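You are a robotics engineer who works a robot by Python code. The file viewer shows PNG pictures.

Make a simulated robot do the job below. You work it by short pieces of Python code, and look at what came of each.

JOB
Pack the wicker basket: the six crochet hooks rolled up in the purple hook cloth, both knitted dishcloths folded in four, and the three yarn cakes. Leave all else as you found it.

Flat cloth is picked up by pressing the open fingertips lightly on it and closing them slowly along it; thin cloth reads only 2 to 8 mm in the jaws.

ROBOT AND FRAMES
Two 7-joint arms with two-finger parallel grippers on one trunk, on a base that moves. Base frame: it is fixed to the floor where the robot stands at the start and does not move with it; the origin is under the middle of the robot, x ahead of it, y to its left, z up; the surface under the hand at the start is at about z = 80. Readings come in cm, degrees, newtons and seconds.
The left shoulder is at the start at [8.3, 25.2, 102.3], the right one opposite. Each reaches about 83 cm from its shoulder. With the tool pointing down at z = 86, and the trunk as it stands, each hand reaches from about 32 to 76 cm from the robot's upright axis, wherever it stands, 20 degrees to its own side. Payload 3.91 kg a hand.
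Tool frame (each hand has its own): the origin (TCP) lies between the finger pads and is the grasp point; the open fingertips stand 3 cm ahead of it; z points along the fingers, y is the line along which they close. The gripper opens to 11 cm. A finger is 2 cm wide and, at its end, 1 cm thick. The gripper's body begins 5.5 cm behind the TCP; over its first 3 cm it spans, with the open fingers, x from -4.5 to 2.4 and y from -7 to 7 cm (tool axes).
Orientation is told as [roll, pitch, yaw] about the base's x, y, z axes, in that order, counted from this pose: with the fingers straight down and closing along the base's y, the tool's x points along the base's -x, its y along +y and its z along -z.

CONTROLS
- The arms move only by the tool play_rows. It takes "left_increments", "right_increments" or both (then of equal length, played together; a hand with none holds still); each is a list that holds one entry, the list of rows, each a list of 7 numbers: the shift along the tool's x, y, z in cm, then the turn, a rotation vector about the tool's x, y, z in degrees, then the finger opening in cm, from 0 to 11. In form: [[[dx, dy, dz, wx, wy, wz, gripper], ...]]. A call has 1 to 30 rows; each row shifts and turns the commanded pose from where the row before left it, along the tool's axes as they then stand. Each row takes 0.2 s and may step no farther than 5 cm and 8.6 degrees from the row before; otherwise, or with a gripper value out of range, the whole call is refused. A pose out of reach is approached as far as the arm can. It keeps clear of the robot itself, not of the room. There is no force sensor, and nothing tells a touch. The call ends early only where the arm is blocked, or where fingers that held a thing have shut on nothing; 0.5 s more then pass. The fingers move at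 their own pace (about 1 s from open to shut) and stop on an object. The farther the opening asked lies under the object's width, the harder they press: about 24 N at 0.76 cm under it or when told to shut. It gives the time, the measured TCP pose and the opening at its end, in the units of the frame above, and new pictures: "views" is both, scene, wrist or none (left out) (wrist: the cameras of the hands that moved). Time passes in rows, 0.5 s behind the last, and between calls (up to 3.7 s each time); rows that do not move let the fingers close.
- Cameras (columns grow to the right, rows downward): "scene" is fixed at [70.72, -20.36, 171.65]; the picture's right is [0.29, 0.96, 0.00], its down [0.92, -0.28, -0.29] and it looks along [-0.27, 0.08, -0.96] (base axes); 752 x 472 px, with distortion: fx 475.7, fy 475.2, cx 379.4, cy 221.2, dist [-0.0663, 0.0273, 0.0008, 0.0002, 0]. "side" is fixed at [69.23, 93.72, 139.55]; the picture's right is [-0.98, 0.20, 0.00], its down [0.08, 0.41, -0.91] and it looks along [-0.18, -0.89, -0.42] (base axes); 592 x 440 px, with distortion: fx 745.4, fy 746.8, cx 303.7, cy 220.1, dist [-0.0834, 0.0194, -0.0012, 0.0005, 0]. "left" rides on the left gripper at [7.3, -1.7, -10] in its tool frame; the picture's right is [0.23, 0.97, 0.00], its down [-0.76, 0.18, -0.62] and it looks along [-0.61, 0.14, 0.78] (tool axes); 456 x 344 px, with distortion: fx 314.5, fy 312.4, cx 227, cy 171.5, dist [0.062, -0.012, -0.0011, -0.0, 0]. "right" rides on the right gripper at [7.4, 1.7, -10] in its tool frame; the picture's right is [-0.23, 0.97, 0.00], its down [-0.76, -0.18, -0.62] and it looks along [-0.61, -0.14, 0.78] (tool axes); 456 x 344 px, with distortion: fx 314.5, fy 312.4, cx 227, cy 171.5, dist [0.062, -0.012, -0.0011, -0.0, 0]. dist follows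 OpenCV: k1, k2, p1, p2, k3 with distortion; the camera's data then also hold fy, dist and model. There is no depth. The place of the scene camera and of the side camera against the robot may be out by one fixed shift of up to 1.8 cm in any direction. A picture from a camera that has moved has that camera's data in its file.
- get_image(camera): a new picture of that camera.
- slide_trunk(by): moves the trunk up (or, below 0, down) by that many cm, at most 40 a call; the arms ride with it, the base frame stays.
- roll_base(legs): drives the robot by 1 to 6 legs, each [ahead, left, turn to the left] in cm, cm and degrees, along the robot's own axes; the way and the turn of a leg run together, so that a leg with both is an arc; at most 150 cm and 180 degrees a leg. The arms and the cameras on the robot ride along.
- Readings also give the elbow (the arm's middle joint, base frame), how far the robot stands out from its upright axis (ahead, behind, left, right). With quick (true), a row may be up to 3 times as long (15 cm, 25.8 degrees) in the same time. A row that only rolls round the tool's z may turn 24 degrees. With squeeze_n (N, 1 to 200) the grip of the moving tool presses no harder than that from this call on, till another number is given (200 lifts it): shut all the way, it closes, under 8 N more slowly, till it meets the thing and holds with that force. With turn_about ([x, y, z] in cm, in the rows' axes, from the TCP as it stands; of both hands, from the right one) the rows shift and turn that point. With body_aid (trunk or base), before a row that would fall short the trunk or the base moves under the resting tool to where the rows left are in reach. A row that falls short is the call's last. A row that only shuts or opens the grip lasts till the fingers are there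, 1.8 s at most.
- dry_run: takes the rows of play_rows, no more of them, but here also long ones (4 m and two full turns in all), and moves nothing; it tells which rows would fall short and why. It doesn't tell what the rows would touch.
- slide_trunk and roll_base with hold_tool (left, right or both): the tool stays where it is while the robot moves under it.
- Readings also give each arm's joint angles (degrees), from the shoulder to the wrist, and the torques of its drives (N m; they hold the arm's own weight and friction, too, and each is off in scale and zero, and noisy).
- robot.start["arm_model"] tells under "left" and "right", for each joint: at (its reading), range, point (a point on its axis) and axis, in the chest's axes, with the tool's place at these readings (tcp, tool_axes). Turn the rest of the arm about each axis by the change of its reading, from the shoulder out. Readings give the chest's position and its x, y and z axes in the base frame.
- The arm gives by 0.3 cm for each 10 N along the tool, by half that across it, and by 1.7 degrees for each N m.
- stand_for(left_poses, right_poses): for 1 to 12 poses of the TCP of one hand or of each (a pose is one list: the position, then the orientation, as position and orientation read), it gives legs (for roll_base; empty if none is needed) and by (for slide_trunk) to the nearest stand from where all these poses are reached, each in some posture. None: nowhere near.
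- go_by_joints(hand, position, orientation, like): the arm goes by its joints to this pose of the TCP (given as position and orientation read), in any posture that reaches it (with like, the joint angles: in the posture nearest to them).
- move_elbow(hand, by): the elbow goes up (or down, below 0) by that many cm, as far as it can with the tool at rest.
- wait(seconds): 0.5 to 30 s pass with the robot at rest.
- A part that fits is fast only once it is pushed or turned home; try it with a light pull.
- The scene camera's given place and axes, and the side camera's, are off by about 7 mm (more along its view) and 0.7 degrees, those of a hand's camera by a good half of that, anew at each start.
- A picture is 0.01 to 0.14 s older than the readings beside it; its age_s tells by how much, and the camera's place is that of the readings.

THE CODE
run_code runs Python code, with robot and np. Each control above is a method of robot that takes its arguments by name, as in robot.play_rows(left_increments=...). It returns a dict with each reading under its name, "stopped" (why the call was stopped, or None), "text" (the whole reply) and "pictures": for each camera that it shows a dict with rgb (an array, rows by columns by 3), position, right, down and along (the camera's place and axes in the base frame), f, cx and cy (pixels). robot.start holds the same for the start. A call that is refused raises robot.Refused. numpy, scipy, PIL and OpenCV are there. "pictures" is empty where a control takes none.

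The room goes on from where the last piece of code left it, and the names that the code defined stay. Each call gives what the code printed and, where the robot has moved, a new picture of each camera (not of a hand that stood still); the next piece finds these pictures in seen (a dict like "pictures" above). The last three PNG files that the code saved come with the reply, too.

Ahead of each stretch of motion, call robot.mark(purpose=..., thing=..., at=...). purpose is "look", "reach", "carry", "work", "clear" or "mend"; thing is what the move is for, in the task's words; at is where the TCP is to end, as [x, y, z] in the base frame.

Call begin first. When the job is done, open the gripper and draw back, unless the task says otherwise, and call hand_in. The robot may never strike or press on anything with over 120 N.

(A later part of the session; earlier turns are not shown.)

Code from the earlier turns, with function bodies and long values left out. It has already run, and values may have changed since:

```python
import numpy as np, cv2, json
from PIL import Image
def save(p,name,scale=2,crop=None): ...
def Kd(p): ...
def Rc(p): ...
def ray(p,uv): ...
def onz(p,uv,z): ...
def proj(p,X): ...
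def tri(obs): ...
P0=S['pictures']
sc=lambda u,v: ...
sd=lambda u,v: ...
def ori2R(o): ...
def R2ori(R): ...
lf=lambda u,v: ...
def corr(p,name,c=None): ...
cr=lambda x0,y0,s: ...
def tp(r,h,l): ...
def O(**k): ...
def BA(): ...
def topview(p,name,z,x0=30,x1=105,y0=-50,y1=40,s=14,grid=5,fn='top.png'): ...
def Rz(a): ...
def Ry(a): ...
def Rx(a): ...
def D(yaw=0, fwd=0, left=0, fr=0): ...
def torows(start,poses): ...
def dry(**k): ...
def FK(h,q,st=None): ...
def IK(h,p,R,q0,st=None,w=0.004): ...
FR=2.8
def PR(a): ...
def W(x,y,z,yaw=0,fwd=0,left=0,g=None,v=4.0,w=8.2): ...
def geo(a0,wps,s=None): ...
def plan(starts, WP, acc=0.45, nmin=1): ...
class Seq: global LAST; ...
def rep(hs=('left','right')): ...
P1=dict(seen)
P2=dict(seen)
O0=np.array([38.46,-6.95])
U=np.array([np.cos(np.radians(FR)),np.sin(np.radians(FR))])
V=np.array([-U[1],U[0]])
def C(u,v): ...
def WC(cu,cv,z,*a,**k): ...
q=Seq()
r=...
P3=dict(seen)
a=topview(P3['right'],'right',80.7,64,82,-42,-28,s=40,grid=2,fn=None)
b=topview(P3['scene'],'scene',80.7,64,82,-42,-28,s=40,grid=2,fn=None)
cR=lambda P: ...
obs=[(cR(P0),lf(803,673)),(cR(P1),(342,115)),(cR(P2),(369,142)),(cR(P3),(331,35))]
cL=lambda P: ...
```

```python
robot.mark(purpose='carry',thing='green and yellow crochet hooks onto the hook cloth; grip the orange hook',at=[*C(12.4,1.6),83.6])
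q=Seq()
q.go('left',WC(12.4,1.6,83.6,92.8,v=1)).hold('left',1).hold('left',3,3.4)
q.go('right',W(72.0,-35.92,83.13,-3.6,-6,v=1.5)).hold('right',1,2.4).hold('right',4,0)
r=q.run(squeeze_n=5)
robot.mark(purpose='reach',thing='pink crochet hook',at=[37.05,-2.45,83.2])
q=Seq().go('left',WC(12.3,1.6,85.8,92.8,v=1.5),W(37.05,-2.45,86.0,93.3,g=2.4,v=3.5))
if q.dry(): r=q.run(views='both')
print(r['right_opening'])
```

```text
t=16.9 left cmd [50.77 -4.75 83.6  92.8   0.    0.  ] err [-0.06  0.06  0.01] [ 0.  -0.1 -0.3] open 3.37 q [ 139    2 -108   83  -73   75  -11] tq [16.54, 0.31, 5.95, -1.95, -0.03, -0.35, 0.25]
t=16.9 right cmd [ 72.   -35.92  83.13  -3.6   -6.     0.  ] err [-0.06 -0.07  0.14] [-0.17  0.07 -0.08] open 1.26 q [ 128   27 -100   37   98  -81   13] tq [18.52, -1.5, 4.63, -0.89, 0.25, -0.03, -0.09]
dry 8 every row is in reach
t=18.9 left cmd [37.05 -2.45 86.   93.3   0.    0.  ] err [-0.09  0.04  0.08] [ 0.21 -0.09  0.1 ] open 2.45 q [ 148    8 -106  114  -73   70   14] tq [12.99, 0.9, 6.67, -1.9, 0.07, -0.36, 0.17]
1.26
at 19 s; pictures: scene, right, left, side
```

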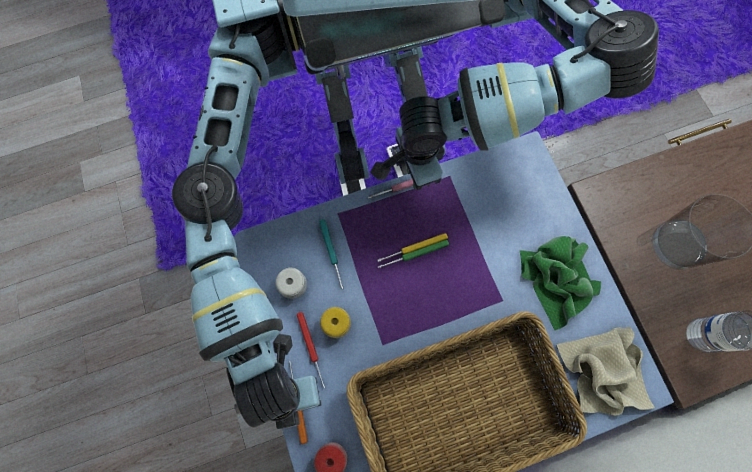

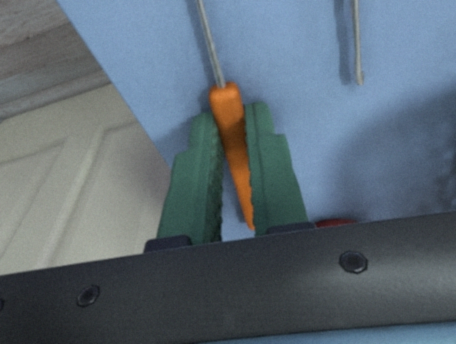

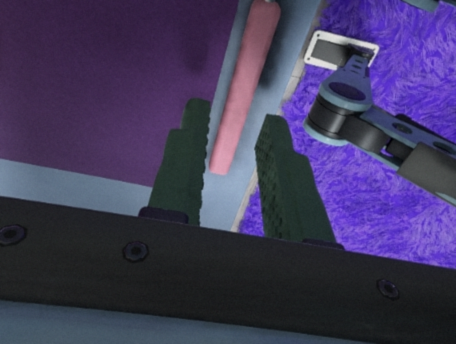

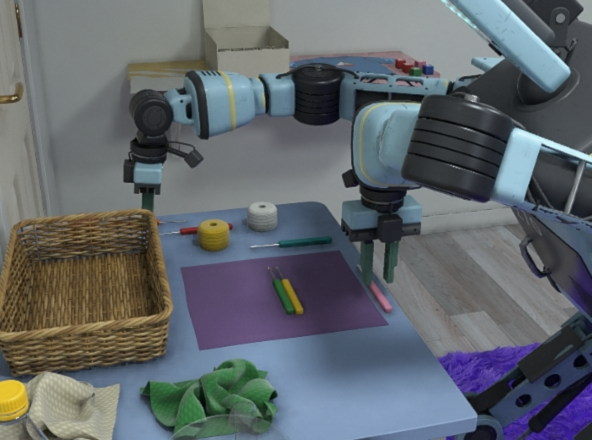

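```python
P4=dict(seen)
a=topview(P4['left'],'left',80.7,32,56,-14,6,s=36,grid=2,fn=None)
b=topview(P4['scene'],'scene',80.9,32,56,-14,6,s=36,grid=2,fn=None)
Image.fromarray(np.hstack([a,b])).save('a.png')
```

```text
at 19 s; pictures: a.png
```

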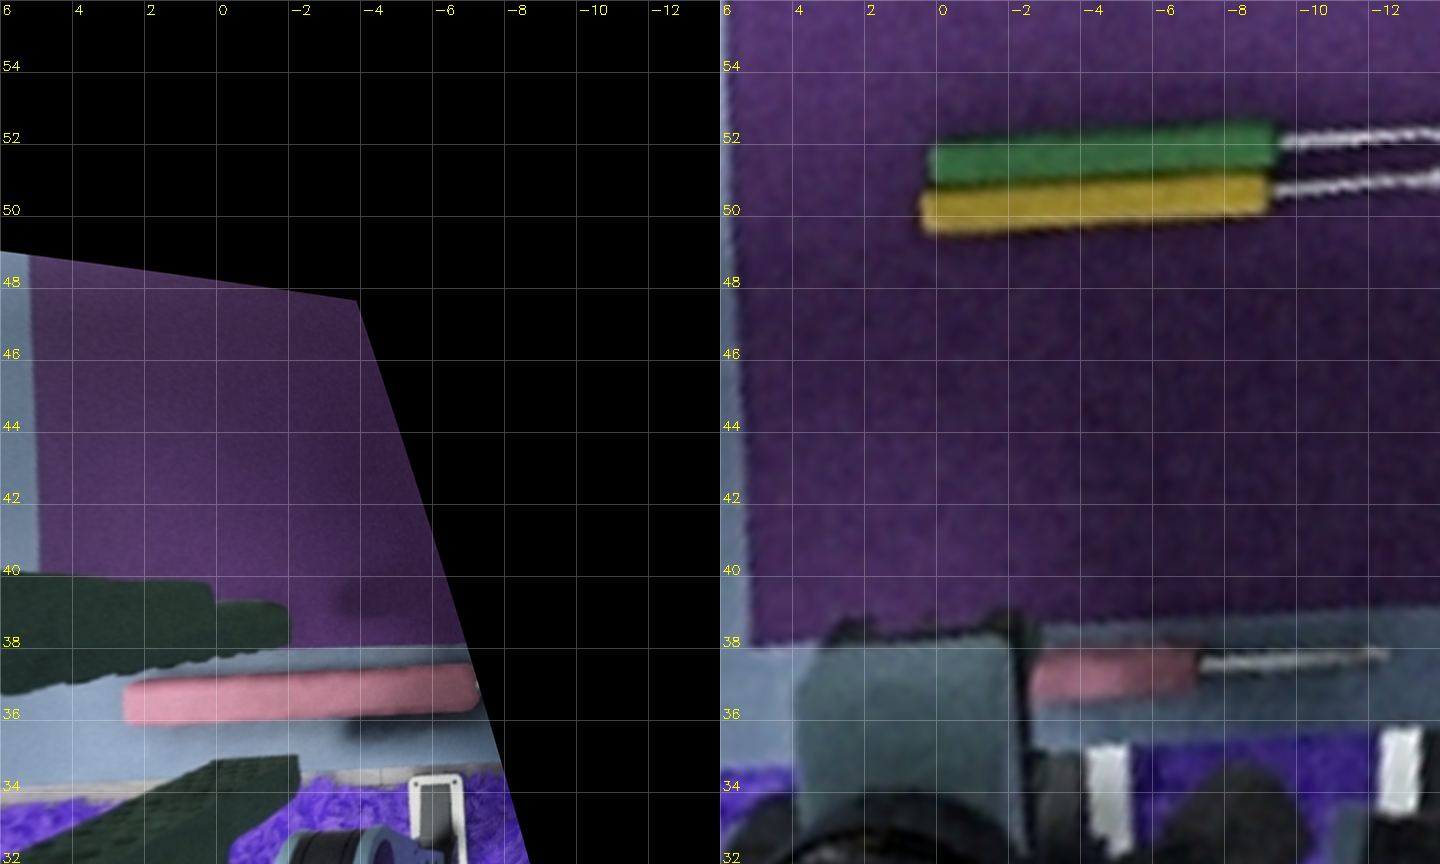

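```python
q=Seq().go('left',W(36.76,-2.42,84.8,93.3,v=1.5),W(36.76,-2.42,83.2,93.3,v=1)).hold('left',1).hold('left',4,0)
r=q.run(squeeze_n=5)
if r['left_opening']>1.0:
    robot.mark(purpose='carry',thing='pink crochet hook onto the hook cloth',at=[*C(10.37,1.6),84.22])
    q=Seq().go('left',W(36.9,-2.42,85.3,93.3,v=1.5),WC(9.8,1.6,85.6,92.8,v=3.5),WC(10.37,1.6,84.22,92.8,v=1))
    q.go('right',W(71.8,-35.9,87,-3.6,-6,v=2),W(64,-33,91,30,-5,-3),W(54,-27,90,70,-2,-6))
    if q.dry(): r=q.run(views='both')
```

```text
t=21.9 left cmd [36.76 -2.42 83.2  93.3   0.    0.  ] err [-0.1  -0.01  0.07] [0. 0. 0.] open 1.26 q [ 145    7 -108  115  -77   68   16] tq [13.49, 1.05, 5.65, -1.23, 0.05, -0.38, 0.33]
dry 13 every row is in reach
t=25.0 left cmd [48.74 -4.85 84.22 92.8   0.    0.  ] err [-0.07  0.05  0.07] [-0.09 -0.1   0.  ] open 1.26 q [ 141    3 -108   88  -73   74   -7] tq [15.27, 0.57, 5.69, -1.8, -0.04, -0.3, 0.27]
t=25.0 right cmd [ 54. -27.  90.  70.  -2.  -6.] err [ 0.   -0.03 -0.01] [-0.06  0.15  0.03] open 1.26 q [137  52 -96 100 101 -87 -22] tq [15.24, -2.43, 7.72, -1.38, 0.11, -0.01, -0.08]
at 25 s; pictures: scene, right, left, side
```

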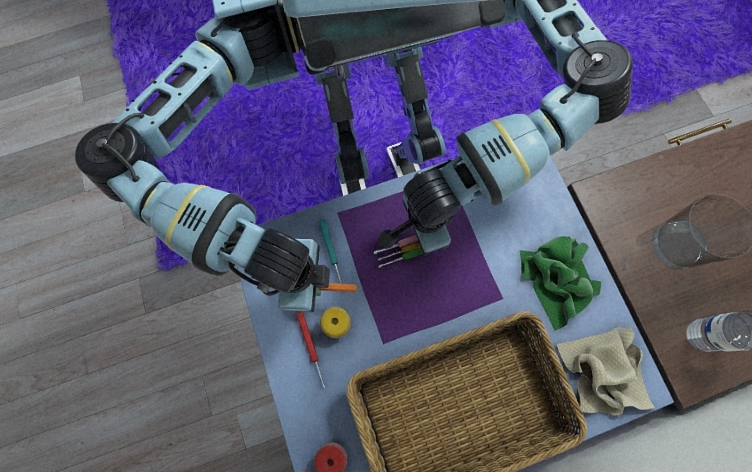

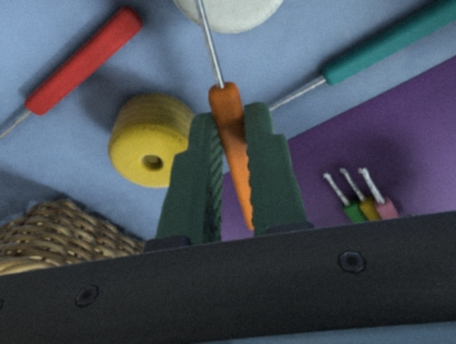

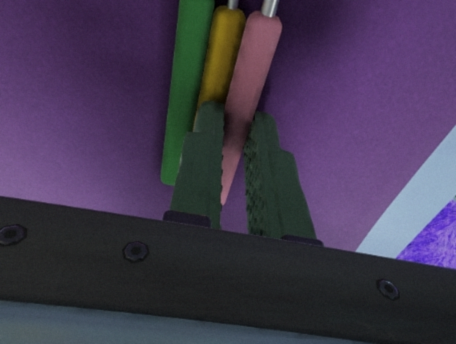

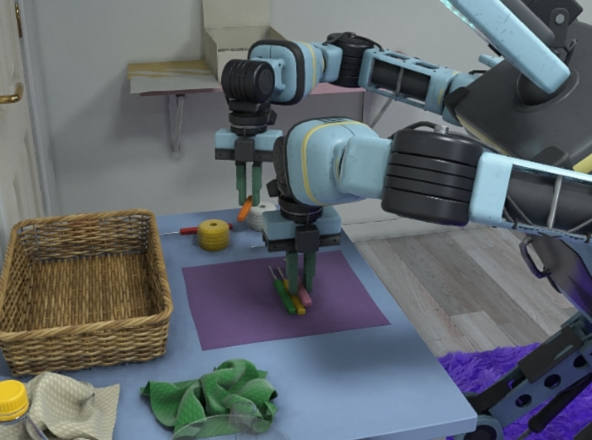

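```python
P5=dict(seen)
save(P5['side'],'b.png',10,(250,250,350,330))
a=topview(P5['left'],'left',81.0,44,56,-14,4,s=50,grid=1,fn=None)
b=topview(P5['left'],'left',81.9,44,56,-14,4,s=50,grid=1,fn=None)
Image.fromarray(np.vstack([a,b])).save('a.png')
```

```text
at 25 s; pictures: b.png, a.png
```

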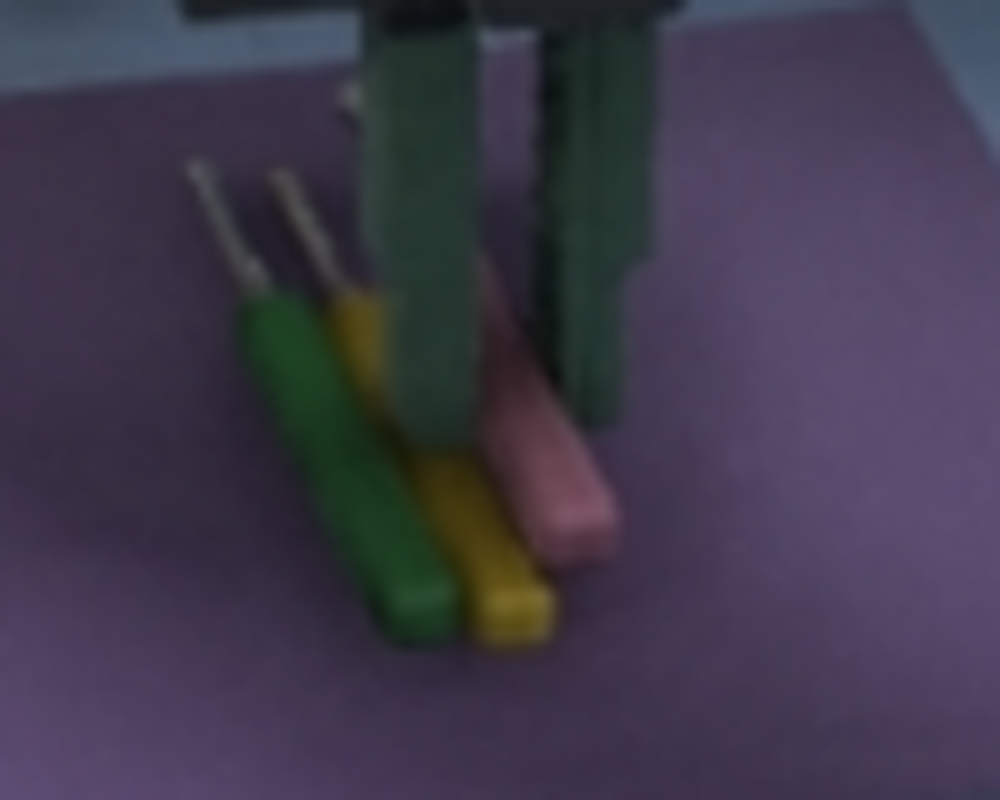

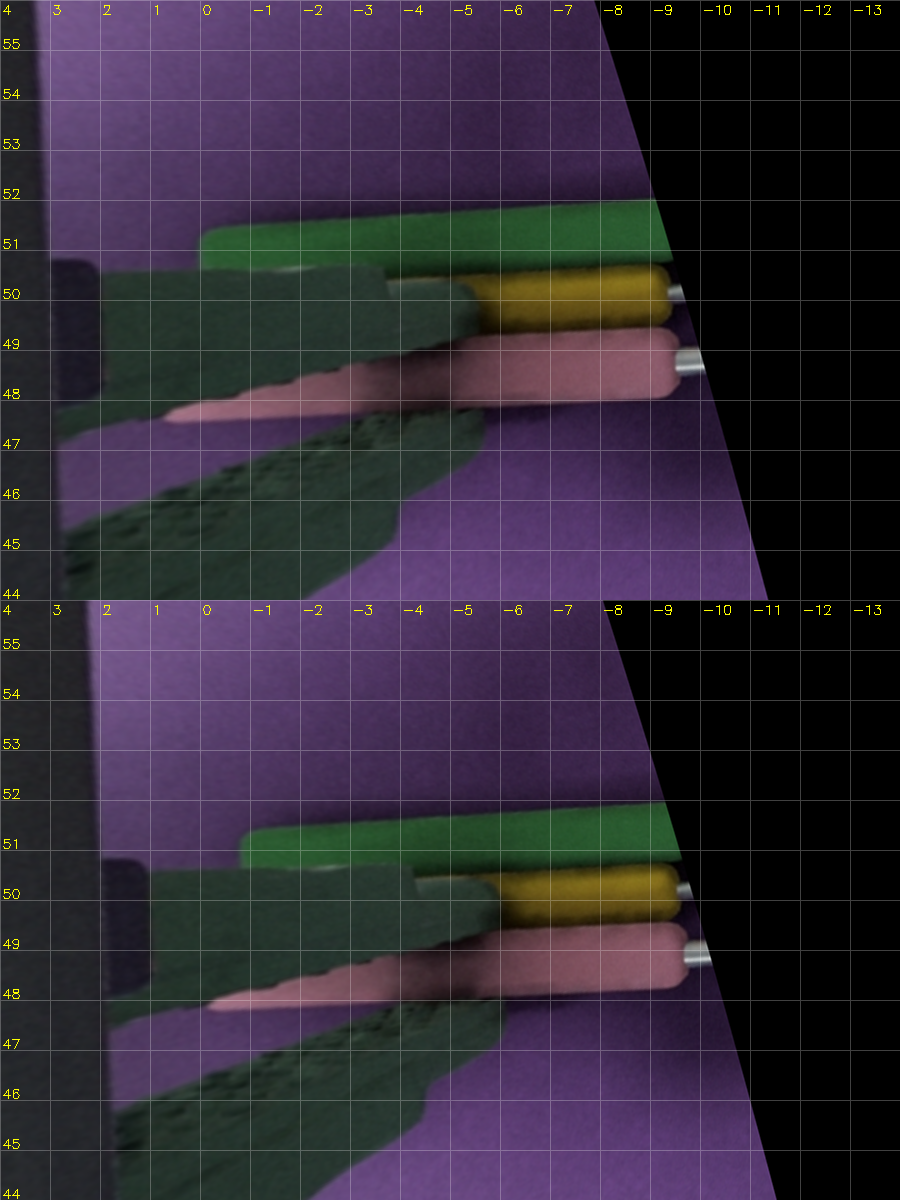

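```python
q=Seq().go('left',WC(10.2,1.6,84.17,92.8,v=.5)).hold('left',1).hold('left',3,2.2)
r=q.run()
robot.mark(purpose='carry',thing='orange crochet hook onto the other hooks',at=[*C(11.5,-1.2),84.35])
q=Seq().go('left',WC(10.2,1.9,86.5,92.8,v=2),W(42,13,90,92.8,g=4))
q.hold('right',3).go('right',WC(11.5,-3,87,90,0,-6),WC(11.5,-1.2,85.2,92.8,0,-6,v=1.5))
if q.dry(): r=q.run(views='both')
P6=dict(seen)
a=topview(r['pictures']['right'],'right',81.0,44,56,-14,4,s=50,grid=1,fn=None)
b=topview(r['pictures']['right'],'right',82.8,44,56,-14,4,s=50,grid=1,fn=None)
Image.fromarray(np.vstack([a,b])).save('a.png')
def snap(*n): return {k:robot.get_image(camera=k)['pictures'][k] for k in n}
save(snap('side')['side'],'b.png',10,(250,250,350,330))
```

```text
t=26.3 left cmd [48.57 -4.85 84.17 92.8   0.    0.  ] err [-0.03  0.05  0.05] [-0.09 -0.1   0.  ] open 2.14 q [ 141    3 -108   88  -73   74   -7] tq [14.68, 0.7, 6.26, -1.78, -0.08, -0.39, 0.23]
dry 12 every row is in reach
t=29.3 left cmd [42.  13.  90.  92.8  0.   0. ] err [-0.05 -0.02  0.03] [0.2  0.01 0.  ] open 4.05 q [ 152   36 -108  122  -72   78   -6] tq [12.57, -2.24, 6.1, -1.79, 0.07, -0.38, 0.25]
t=29.3 right cmd [50.   -7.59 85.2  92.8   0.   -6.  ] err [ 0.04 -0.   -0.02] [ 0.2   0.11 -0.29] open 1.26 q [132  28 -97 103  98 -80 -19] tq [17.17, 0.34, 8.05, -0.67, -0.07, 0.13, -0.06]
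at 29 s; pictures: scene, right, left, side, a.png, b.png
```

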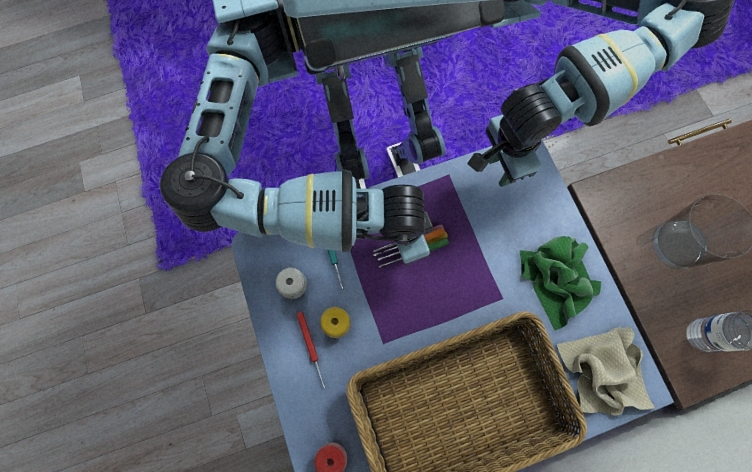

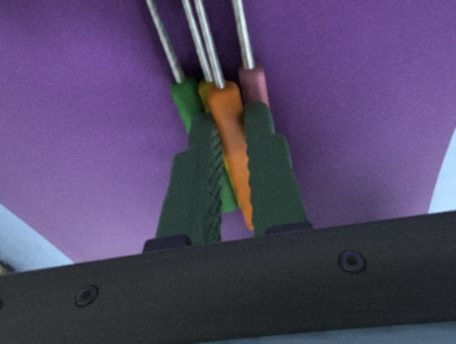

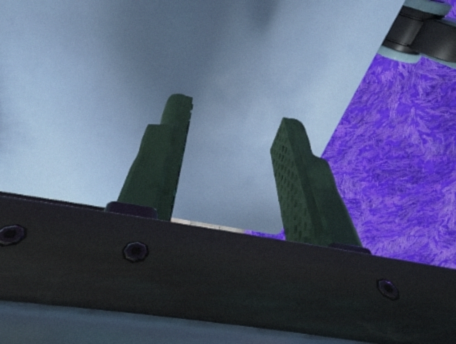

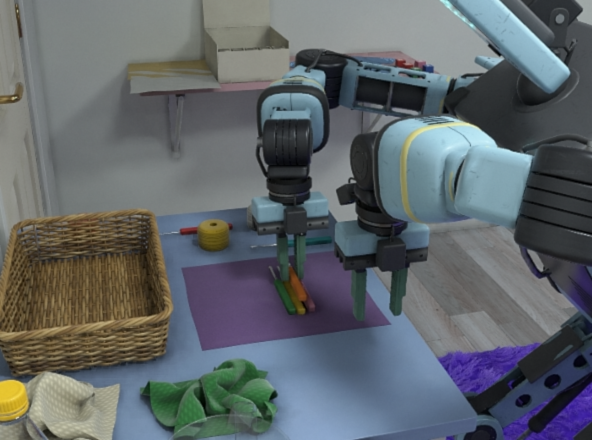

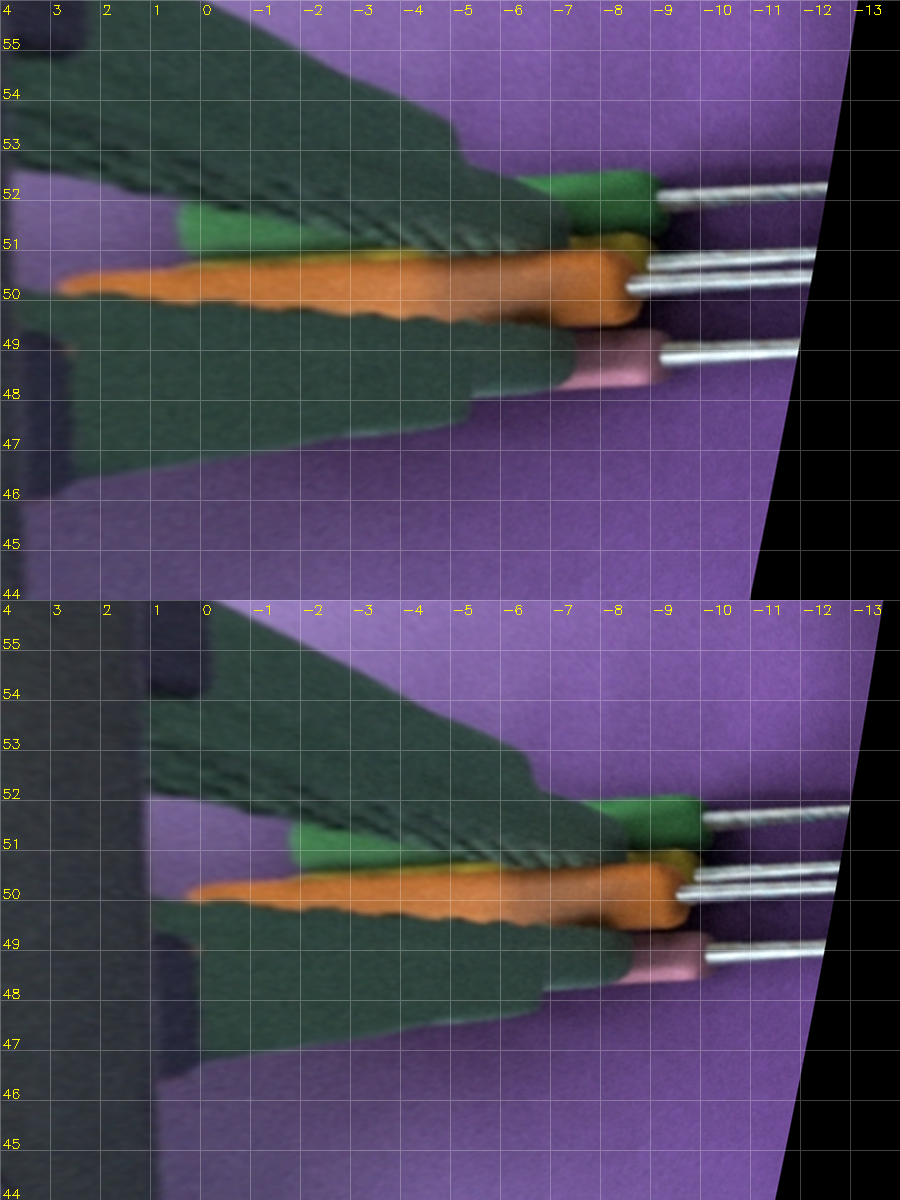

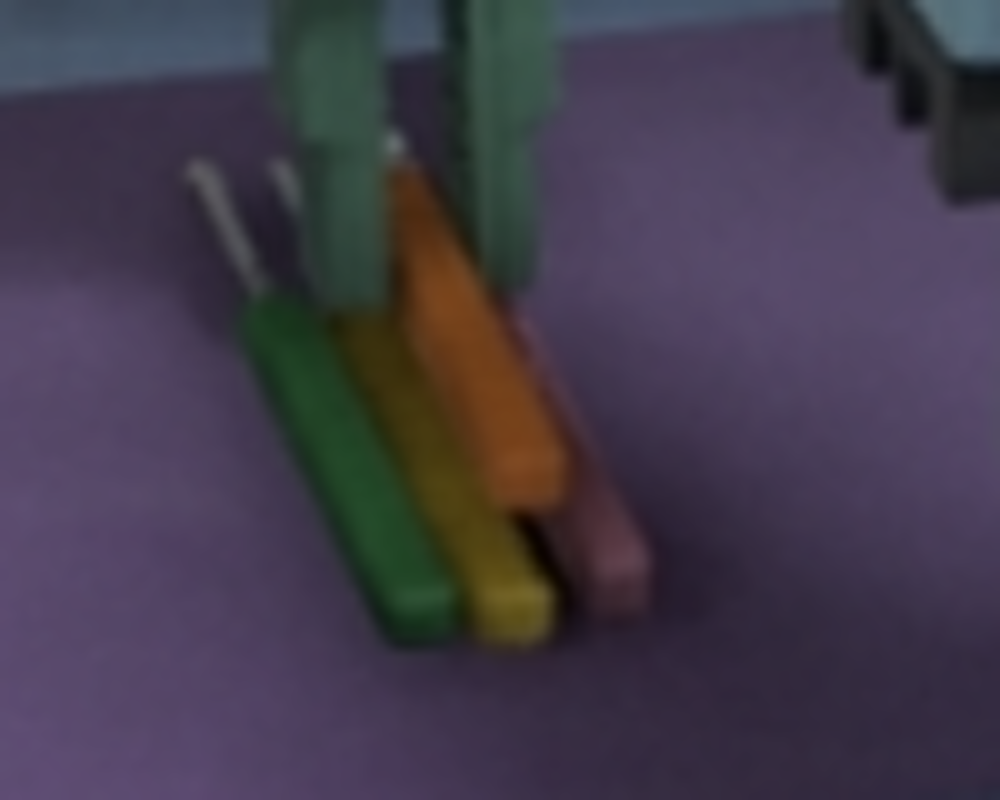

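```python
robot.mark(purpose='carry',thing='orange crochet hook onto the other hooks',at=[*C(13.15,-0.9),84.22])
q=Seq().go('right',WC(13.15,-0.9,84.9,92.8,0,-6,v=1.2),WC(13.15,-0.9,84.2,92.8,0,-6,v=.6)).hold('right',1).hold('right',3,2.2)
r=q.run()
robot.mark(purpose='reach',thing='teal crochet hook',at=[44.6,-22.75,83.15])
q=Seq().go('right',WC(13.15,-1.2,86.5,94,0,-5,v=2),W(45,-21.5,88,175,g=2.6),W(44.6,-22.75,86,181.4,v=2))
if q.dry(): r=q.run(views='both')
a=topview(r['pictures']['right'],'right',80.7,36,56,-30,-14,s=40,grid=1,fn=None)
b=topview(r['pictures']['scene'],'scene',81.5,42,62,-14,2,s=40,grid=1,fn=None)
Image.fromarray(np.hstack([a,b])).save('a.png')
save(snap('side')['side'],'b.png',10,(250,250,350,330))
```

```text
t=31.2 right cmd [51.64 -7.21 84.2  92.8   0.   -6.  ] err [0.03 0.04 0.16] [-0.21  0.19 -0.28] open 2.18 q [131  26 -97  98  98 -80 -21] tq [16.3, -0.32, 7.14, -1.34, -0.03, 0.0, -0.1]
dry 14 every row is in reach
t=34.5 right cmd [ 44.6  -22.75  86.   181.4    0.     0.  ] err [ 0.   -0.02 -0.03] [ 0.01 -0.2   0.1 ] open 2.57 q [ 133   54  -95  122   95  -89 -113] tq [13.13, -0.5, 7.33, -0.6, -0.13, 0.0, -0.13]
at 34 s; pictures: scene, right, side, a.png, b.png
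```

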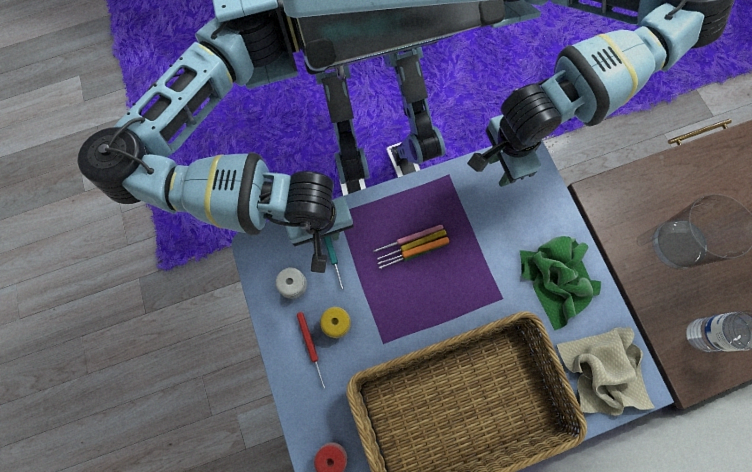

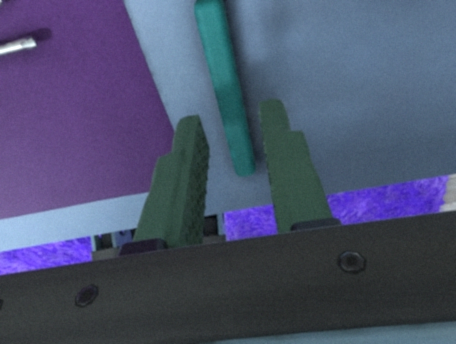

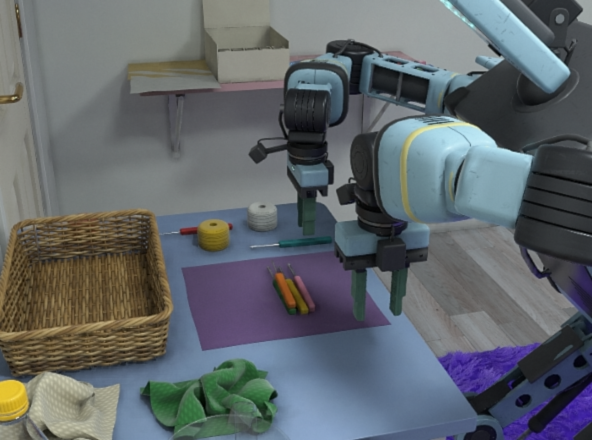

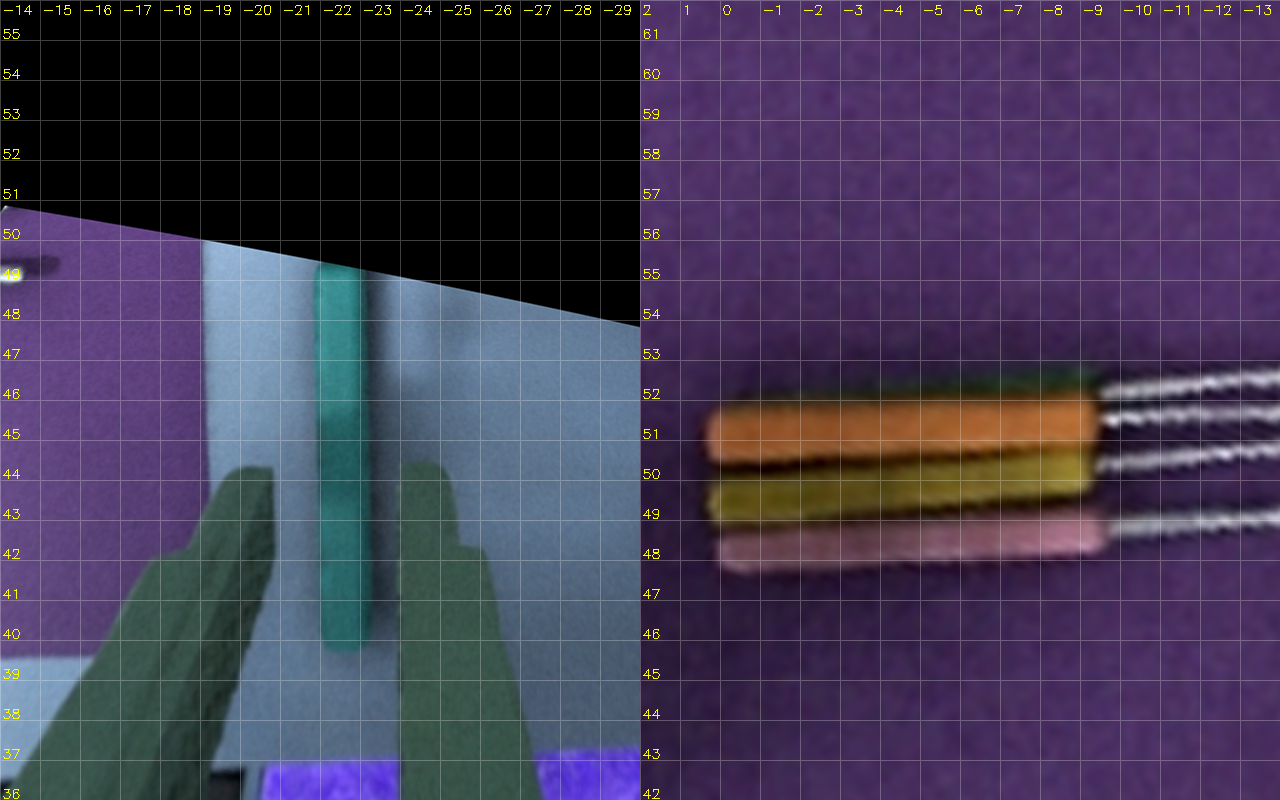

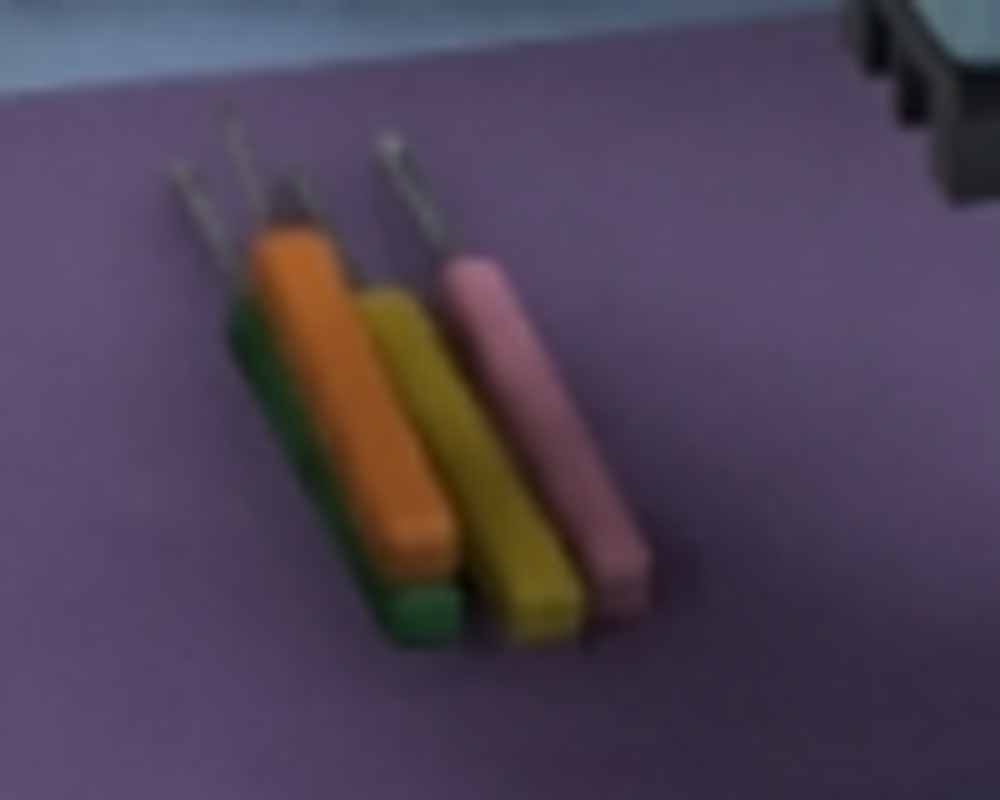

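```python
q=Seq().go('right',W(44.6,-22.6,84.6,181.2,v=1.5),W(44.6,-22.6,83.27,181.2,v=1)).hold('right',1).hold('right',4,0)
r=q.run(squeeze_n=5)
if r['right_opening']>0.8:
    robot.mark(purpose='carry',thing='teal crochet hook onto the other hooks',at=[49.85,-4.65,85.35])
    q=Seq().go('right',W(44.8,-22.3,86.5,180,v=2),W(49.6,-6,87.5,96),W(49.85,-4.65,85.5,93,v=1.2))
    if q.dry(): r=q.run(views='both')
    a=topview(r['pictures']['right'],'right',81.7,45,55,-14,4,s=50,grid=1,fn=None)
    b=topview(r['pictures']['right'],'right',83.0,45,55,-14,4,s=50,grid=1,fn=None)
    Image.fromarray(np.vstack([a,b])).save('a.png')
    save(snap('side')['side'],'b.png',10,(250,250,350,330))
```

```text
t=37.4 right cmd [ 44.6  -22.6   83.27 181.2    0.     0.  ] err [-0.03 -0.02 -0.02] [ 0.  -0.2 -0.1] open 1.28 q [ 130   53  -96  122   92  -86 -112] tq [13.85, -0.54, 7.19, -0.54, -0.05, -0.02, -0.03]
dry 16 every row is in reach
t=41.1 right cmd [49.85 -4.65 85.5  93.    0.    0.  ] err [-0.04  0.02 -0.06] [ 0.01 -0.1  -0.1 ] open 1.28 q [134  20 -98  99  98 -84 -15] tq [17.18, 0.58, 8.25, -0.74, -0.06, 0.08, -0.12]
at 41 s; pictures: scene, right, side, a.png, b.png
```

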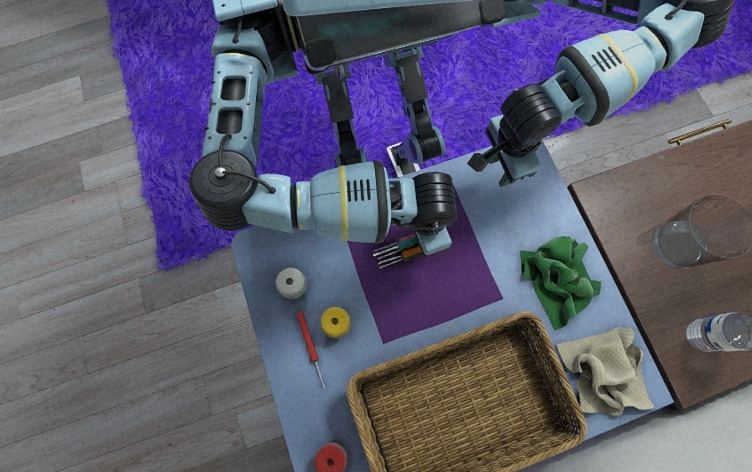

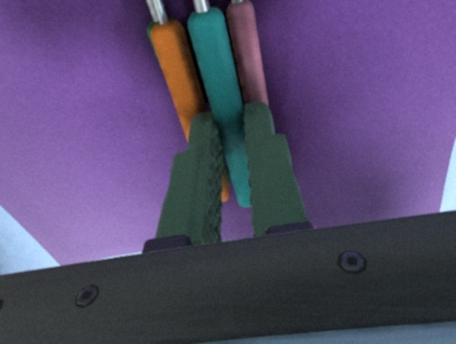

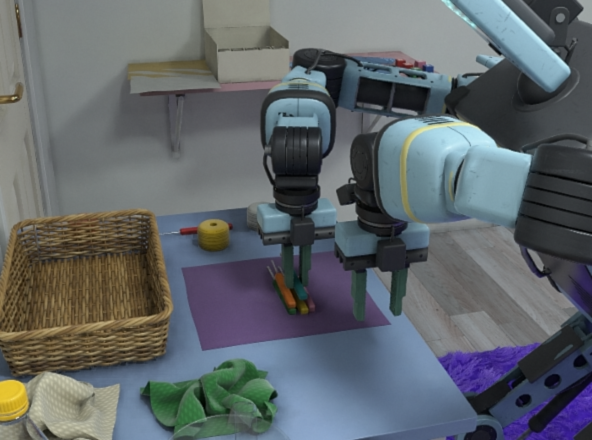

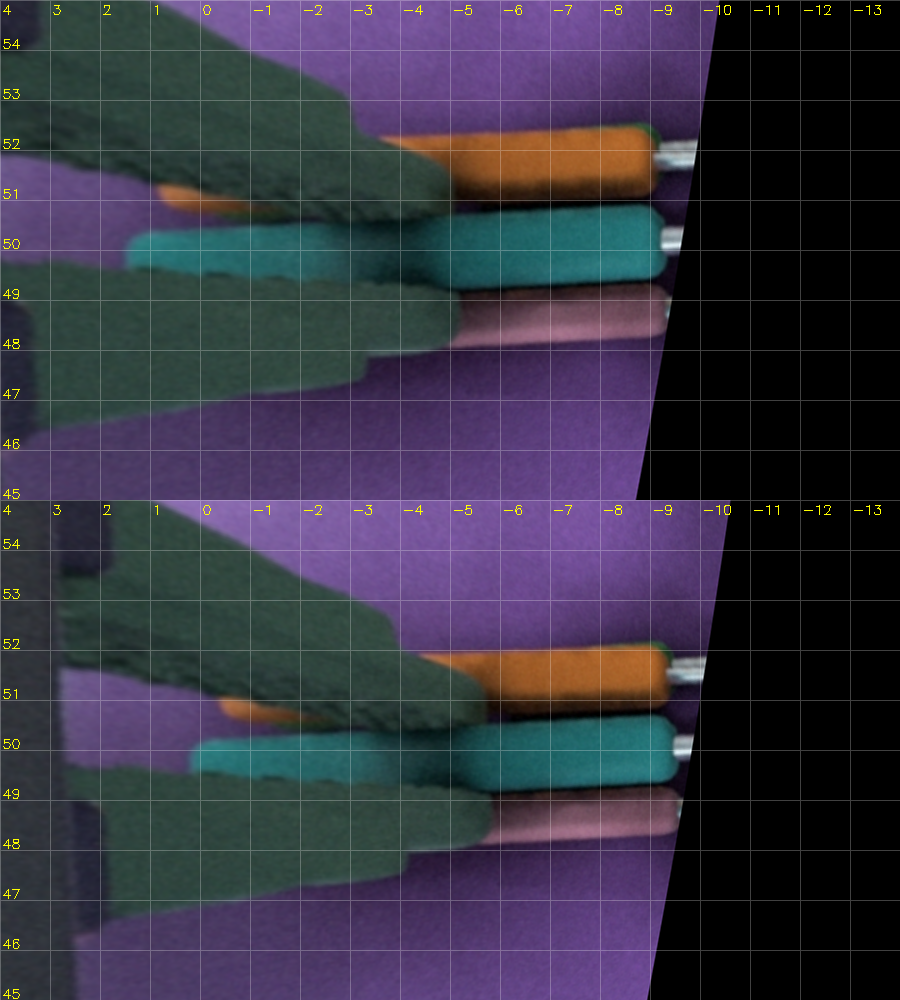

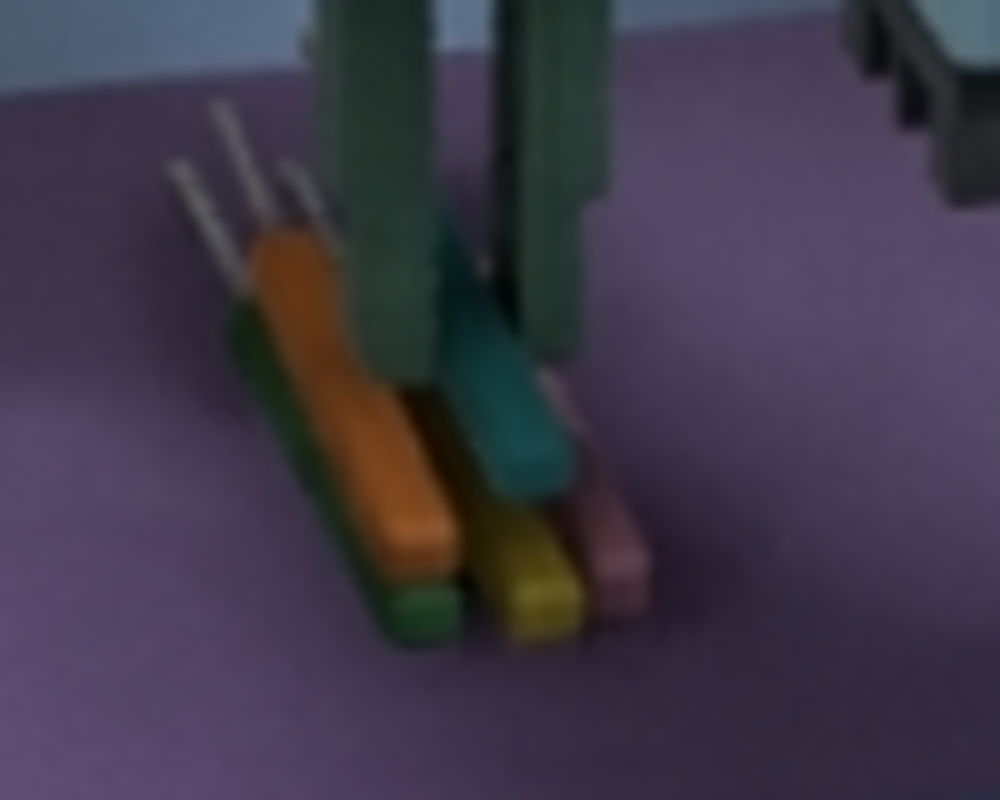

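```python
q=Seq().go('right',W(50.0,-4.65,85.38,93,v=.5)).hold('right',1).hold('right',3,2.2)
r=q.run()
robot.mark(purpose='reach',thing='red crochet hook',at=[63.0,-31.15,83.27])
q=Seq().go('right',W(50.1,-5,87.8,94,v=2),W(58,-22,90.5,150,g=2.5),W(63,-30.7,89,182),W(63.0,-31.15,86,184.6,v=2))
if q.dry(): r=q.run(views='both')
a=topview(r['pictures']['right'],'right',80.7,52,72,-38,-22,s=40,grid=1,fn=None)
b=topview(r['pictures']['scene'],'scene',81.7,42,62,-14,2,s=40,grid=1,fn=None)
Image.fromarray(np.hstack([a,b])).save('a.png')
save(snap('side')['side'],'b.png',10,(250,250,350,330))
```

```text
t=42.3 right cmd [50.   -4.65 85.38 93.    0.    0.  ] err [-0.01 -0.04  0.  ] [ 0.01 -0.1  -0.1 ] open 2.18 q [134  20 -98  98  98 -84 -16] tq [17.83, -0.42, 7.73, -1.24, 0.02, -0.07, -0.05]
dry 16 every row is in reach
t=46.0 right cmd [ 63.   -31.15  86.   184.6    0.     0.  ] err [-0.03 -0.04 -0.01] [-0.1  -0.01 -0.2 ] open 2.47 q [ 130   41  -94   73   94  -91 -152] tq [18.86, -0.61, 7.45, -0.71, -0.03, 0.08, -0.13]
at 46 s; pictures: scene, right, side, a.png, b.png
```

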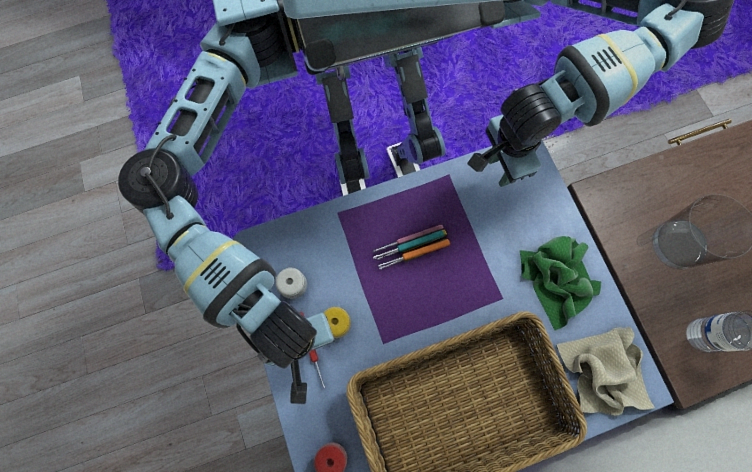

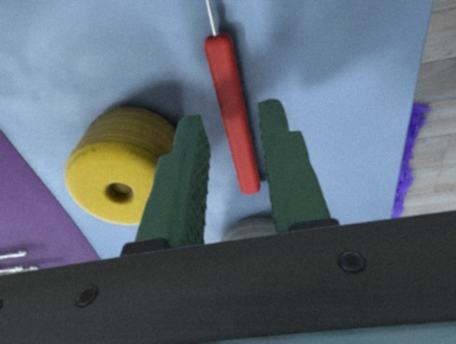

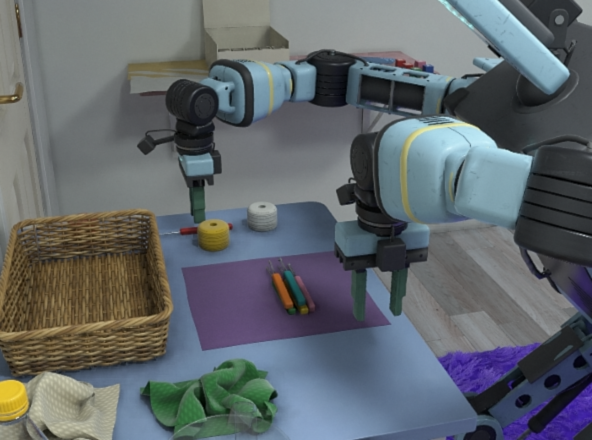

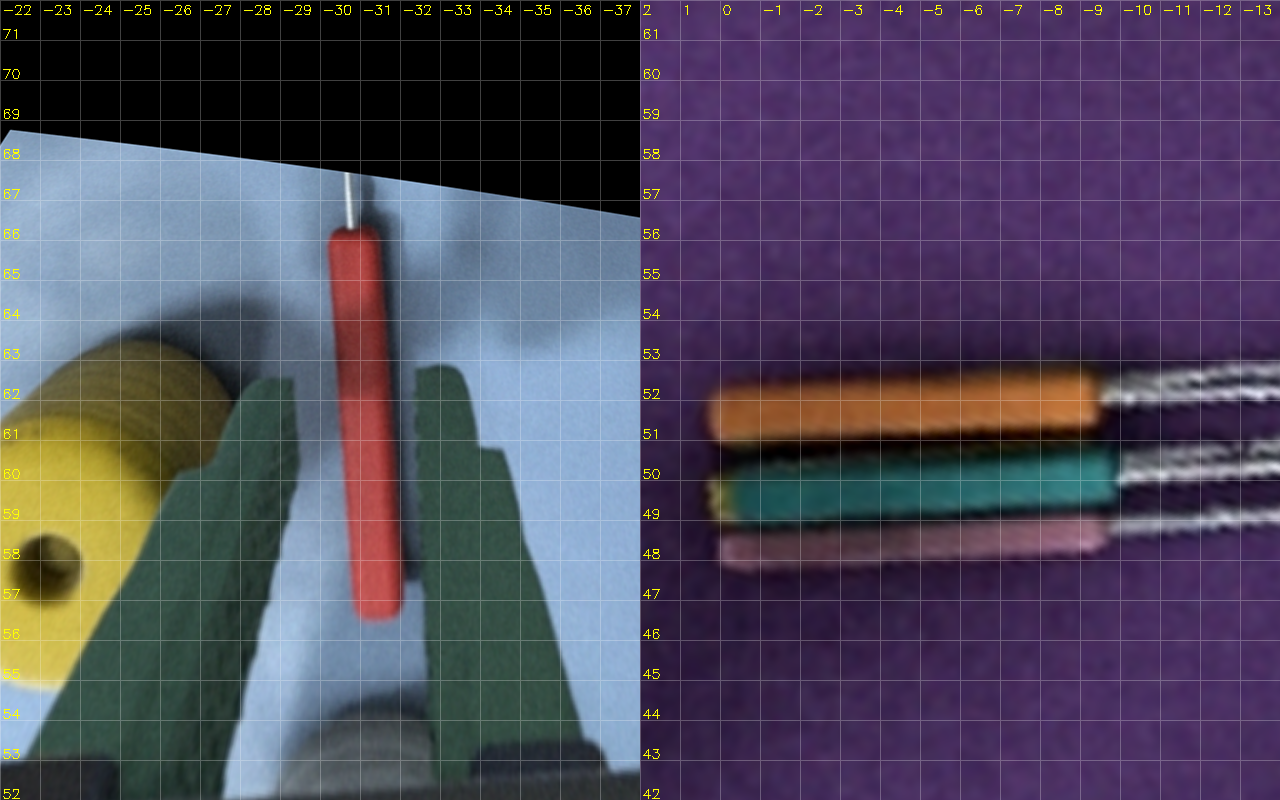

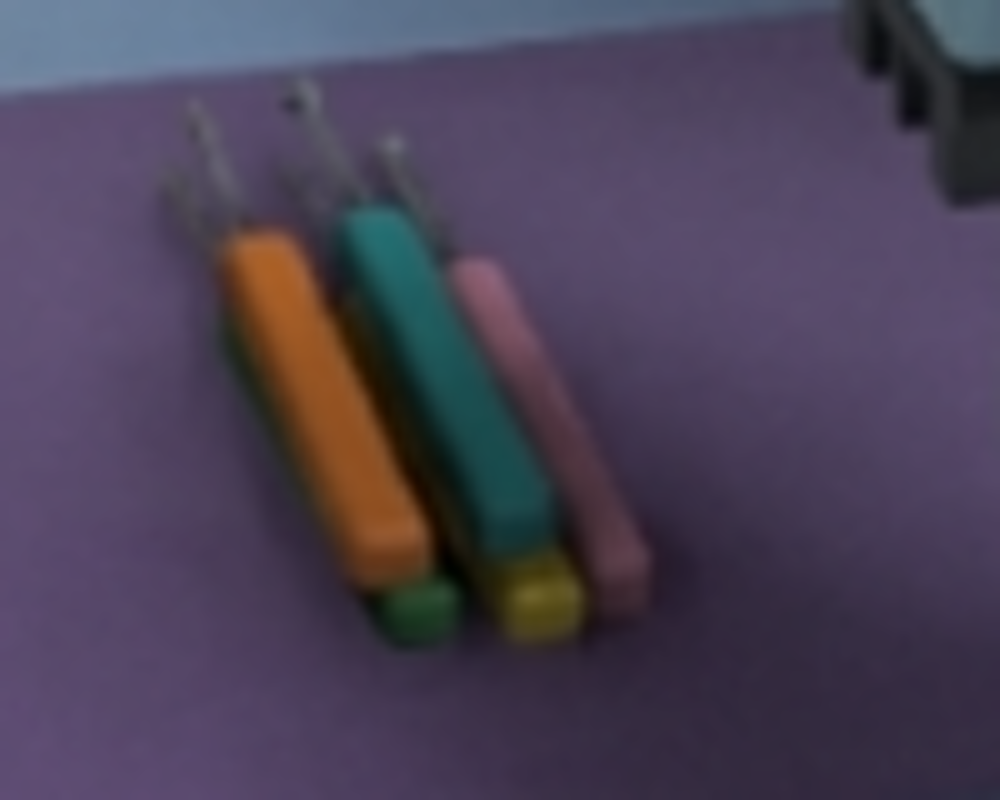

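```python
q=Seq().go('right',W(63.0,-31.05,84.6,184.2,v=1.5),W(63.0,-31.05,83.3,184.2,v=1)).hold('right',1).hold('right',4,0)
r=q.run(squeeze_n=5)
if r['right_opening']>0.8:
    robot.mark(purpose='carry',thing='red crochet hook onto the other hooks',at=[50.1,-6.15,85.65])
    q=Seq().go('right',W(63,-31,89,184,v=2.5),W(58,-22,91,150),W(50.3,-7.5,88,95),W(50.1,-6.15,85.9,93,v=1.2))
    if q.dry(): r=q.run(views='both')
    a=topview(r['pictures']['right'],'right',82.1,45,55,-14,4,s=50,grid=1,fn=None)
    b=topview(r['pictures']['right'],'right',83.5,45,55,-14,4,s=50,grid=1,fn=None)
    Image.fromarray(np.vstack([a,b])).save('a.png')
    save(snap('side')['side'],'b.png',10,(250,250,350,330))
```

```text
t=48.6 right cmd [ 63.   -31.05  83.3  184.2    0.     0.  ] err [-0.05  0.   -0.06] [-0.1  -0.01  0.2 ] open 1.26 q [ 127   41  -94   74   93  -88 -152] tq [18.8, -0.41, 7.21, -1.09, -0.03, -0.02, -0.11]
dry 17 every row is in reach
t=52.5 right cmd [50.1  -6.15 85.9  93.    0.    0.  ] err [ 0.04 -0.02 -0.  ] [-0.09 -0.11 -0.1 ] open 1.26 q [134  22 -97 100  98 -86 -17] tq [17.01, -0.43, 8.01, -1.56, -0.02, -0.03, -0.12]
at 52 s; pictures: scene, right, side, a.png, b.png
```

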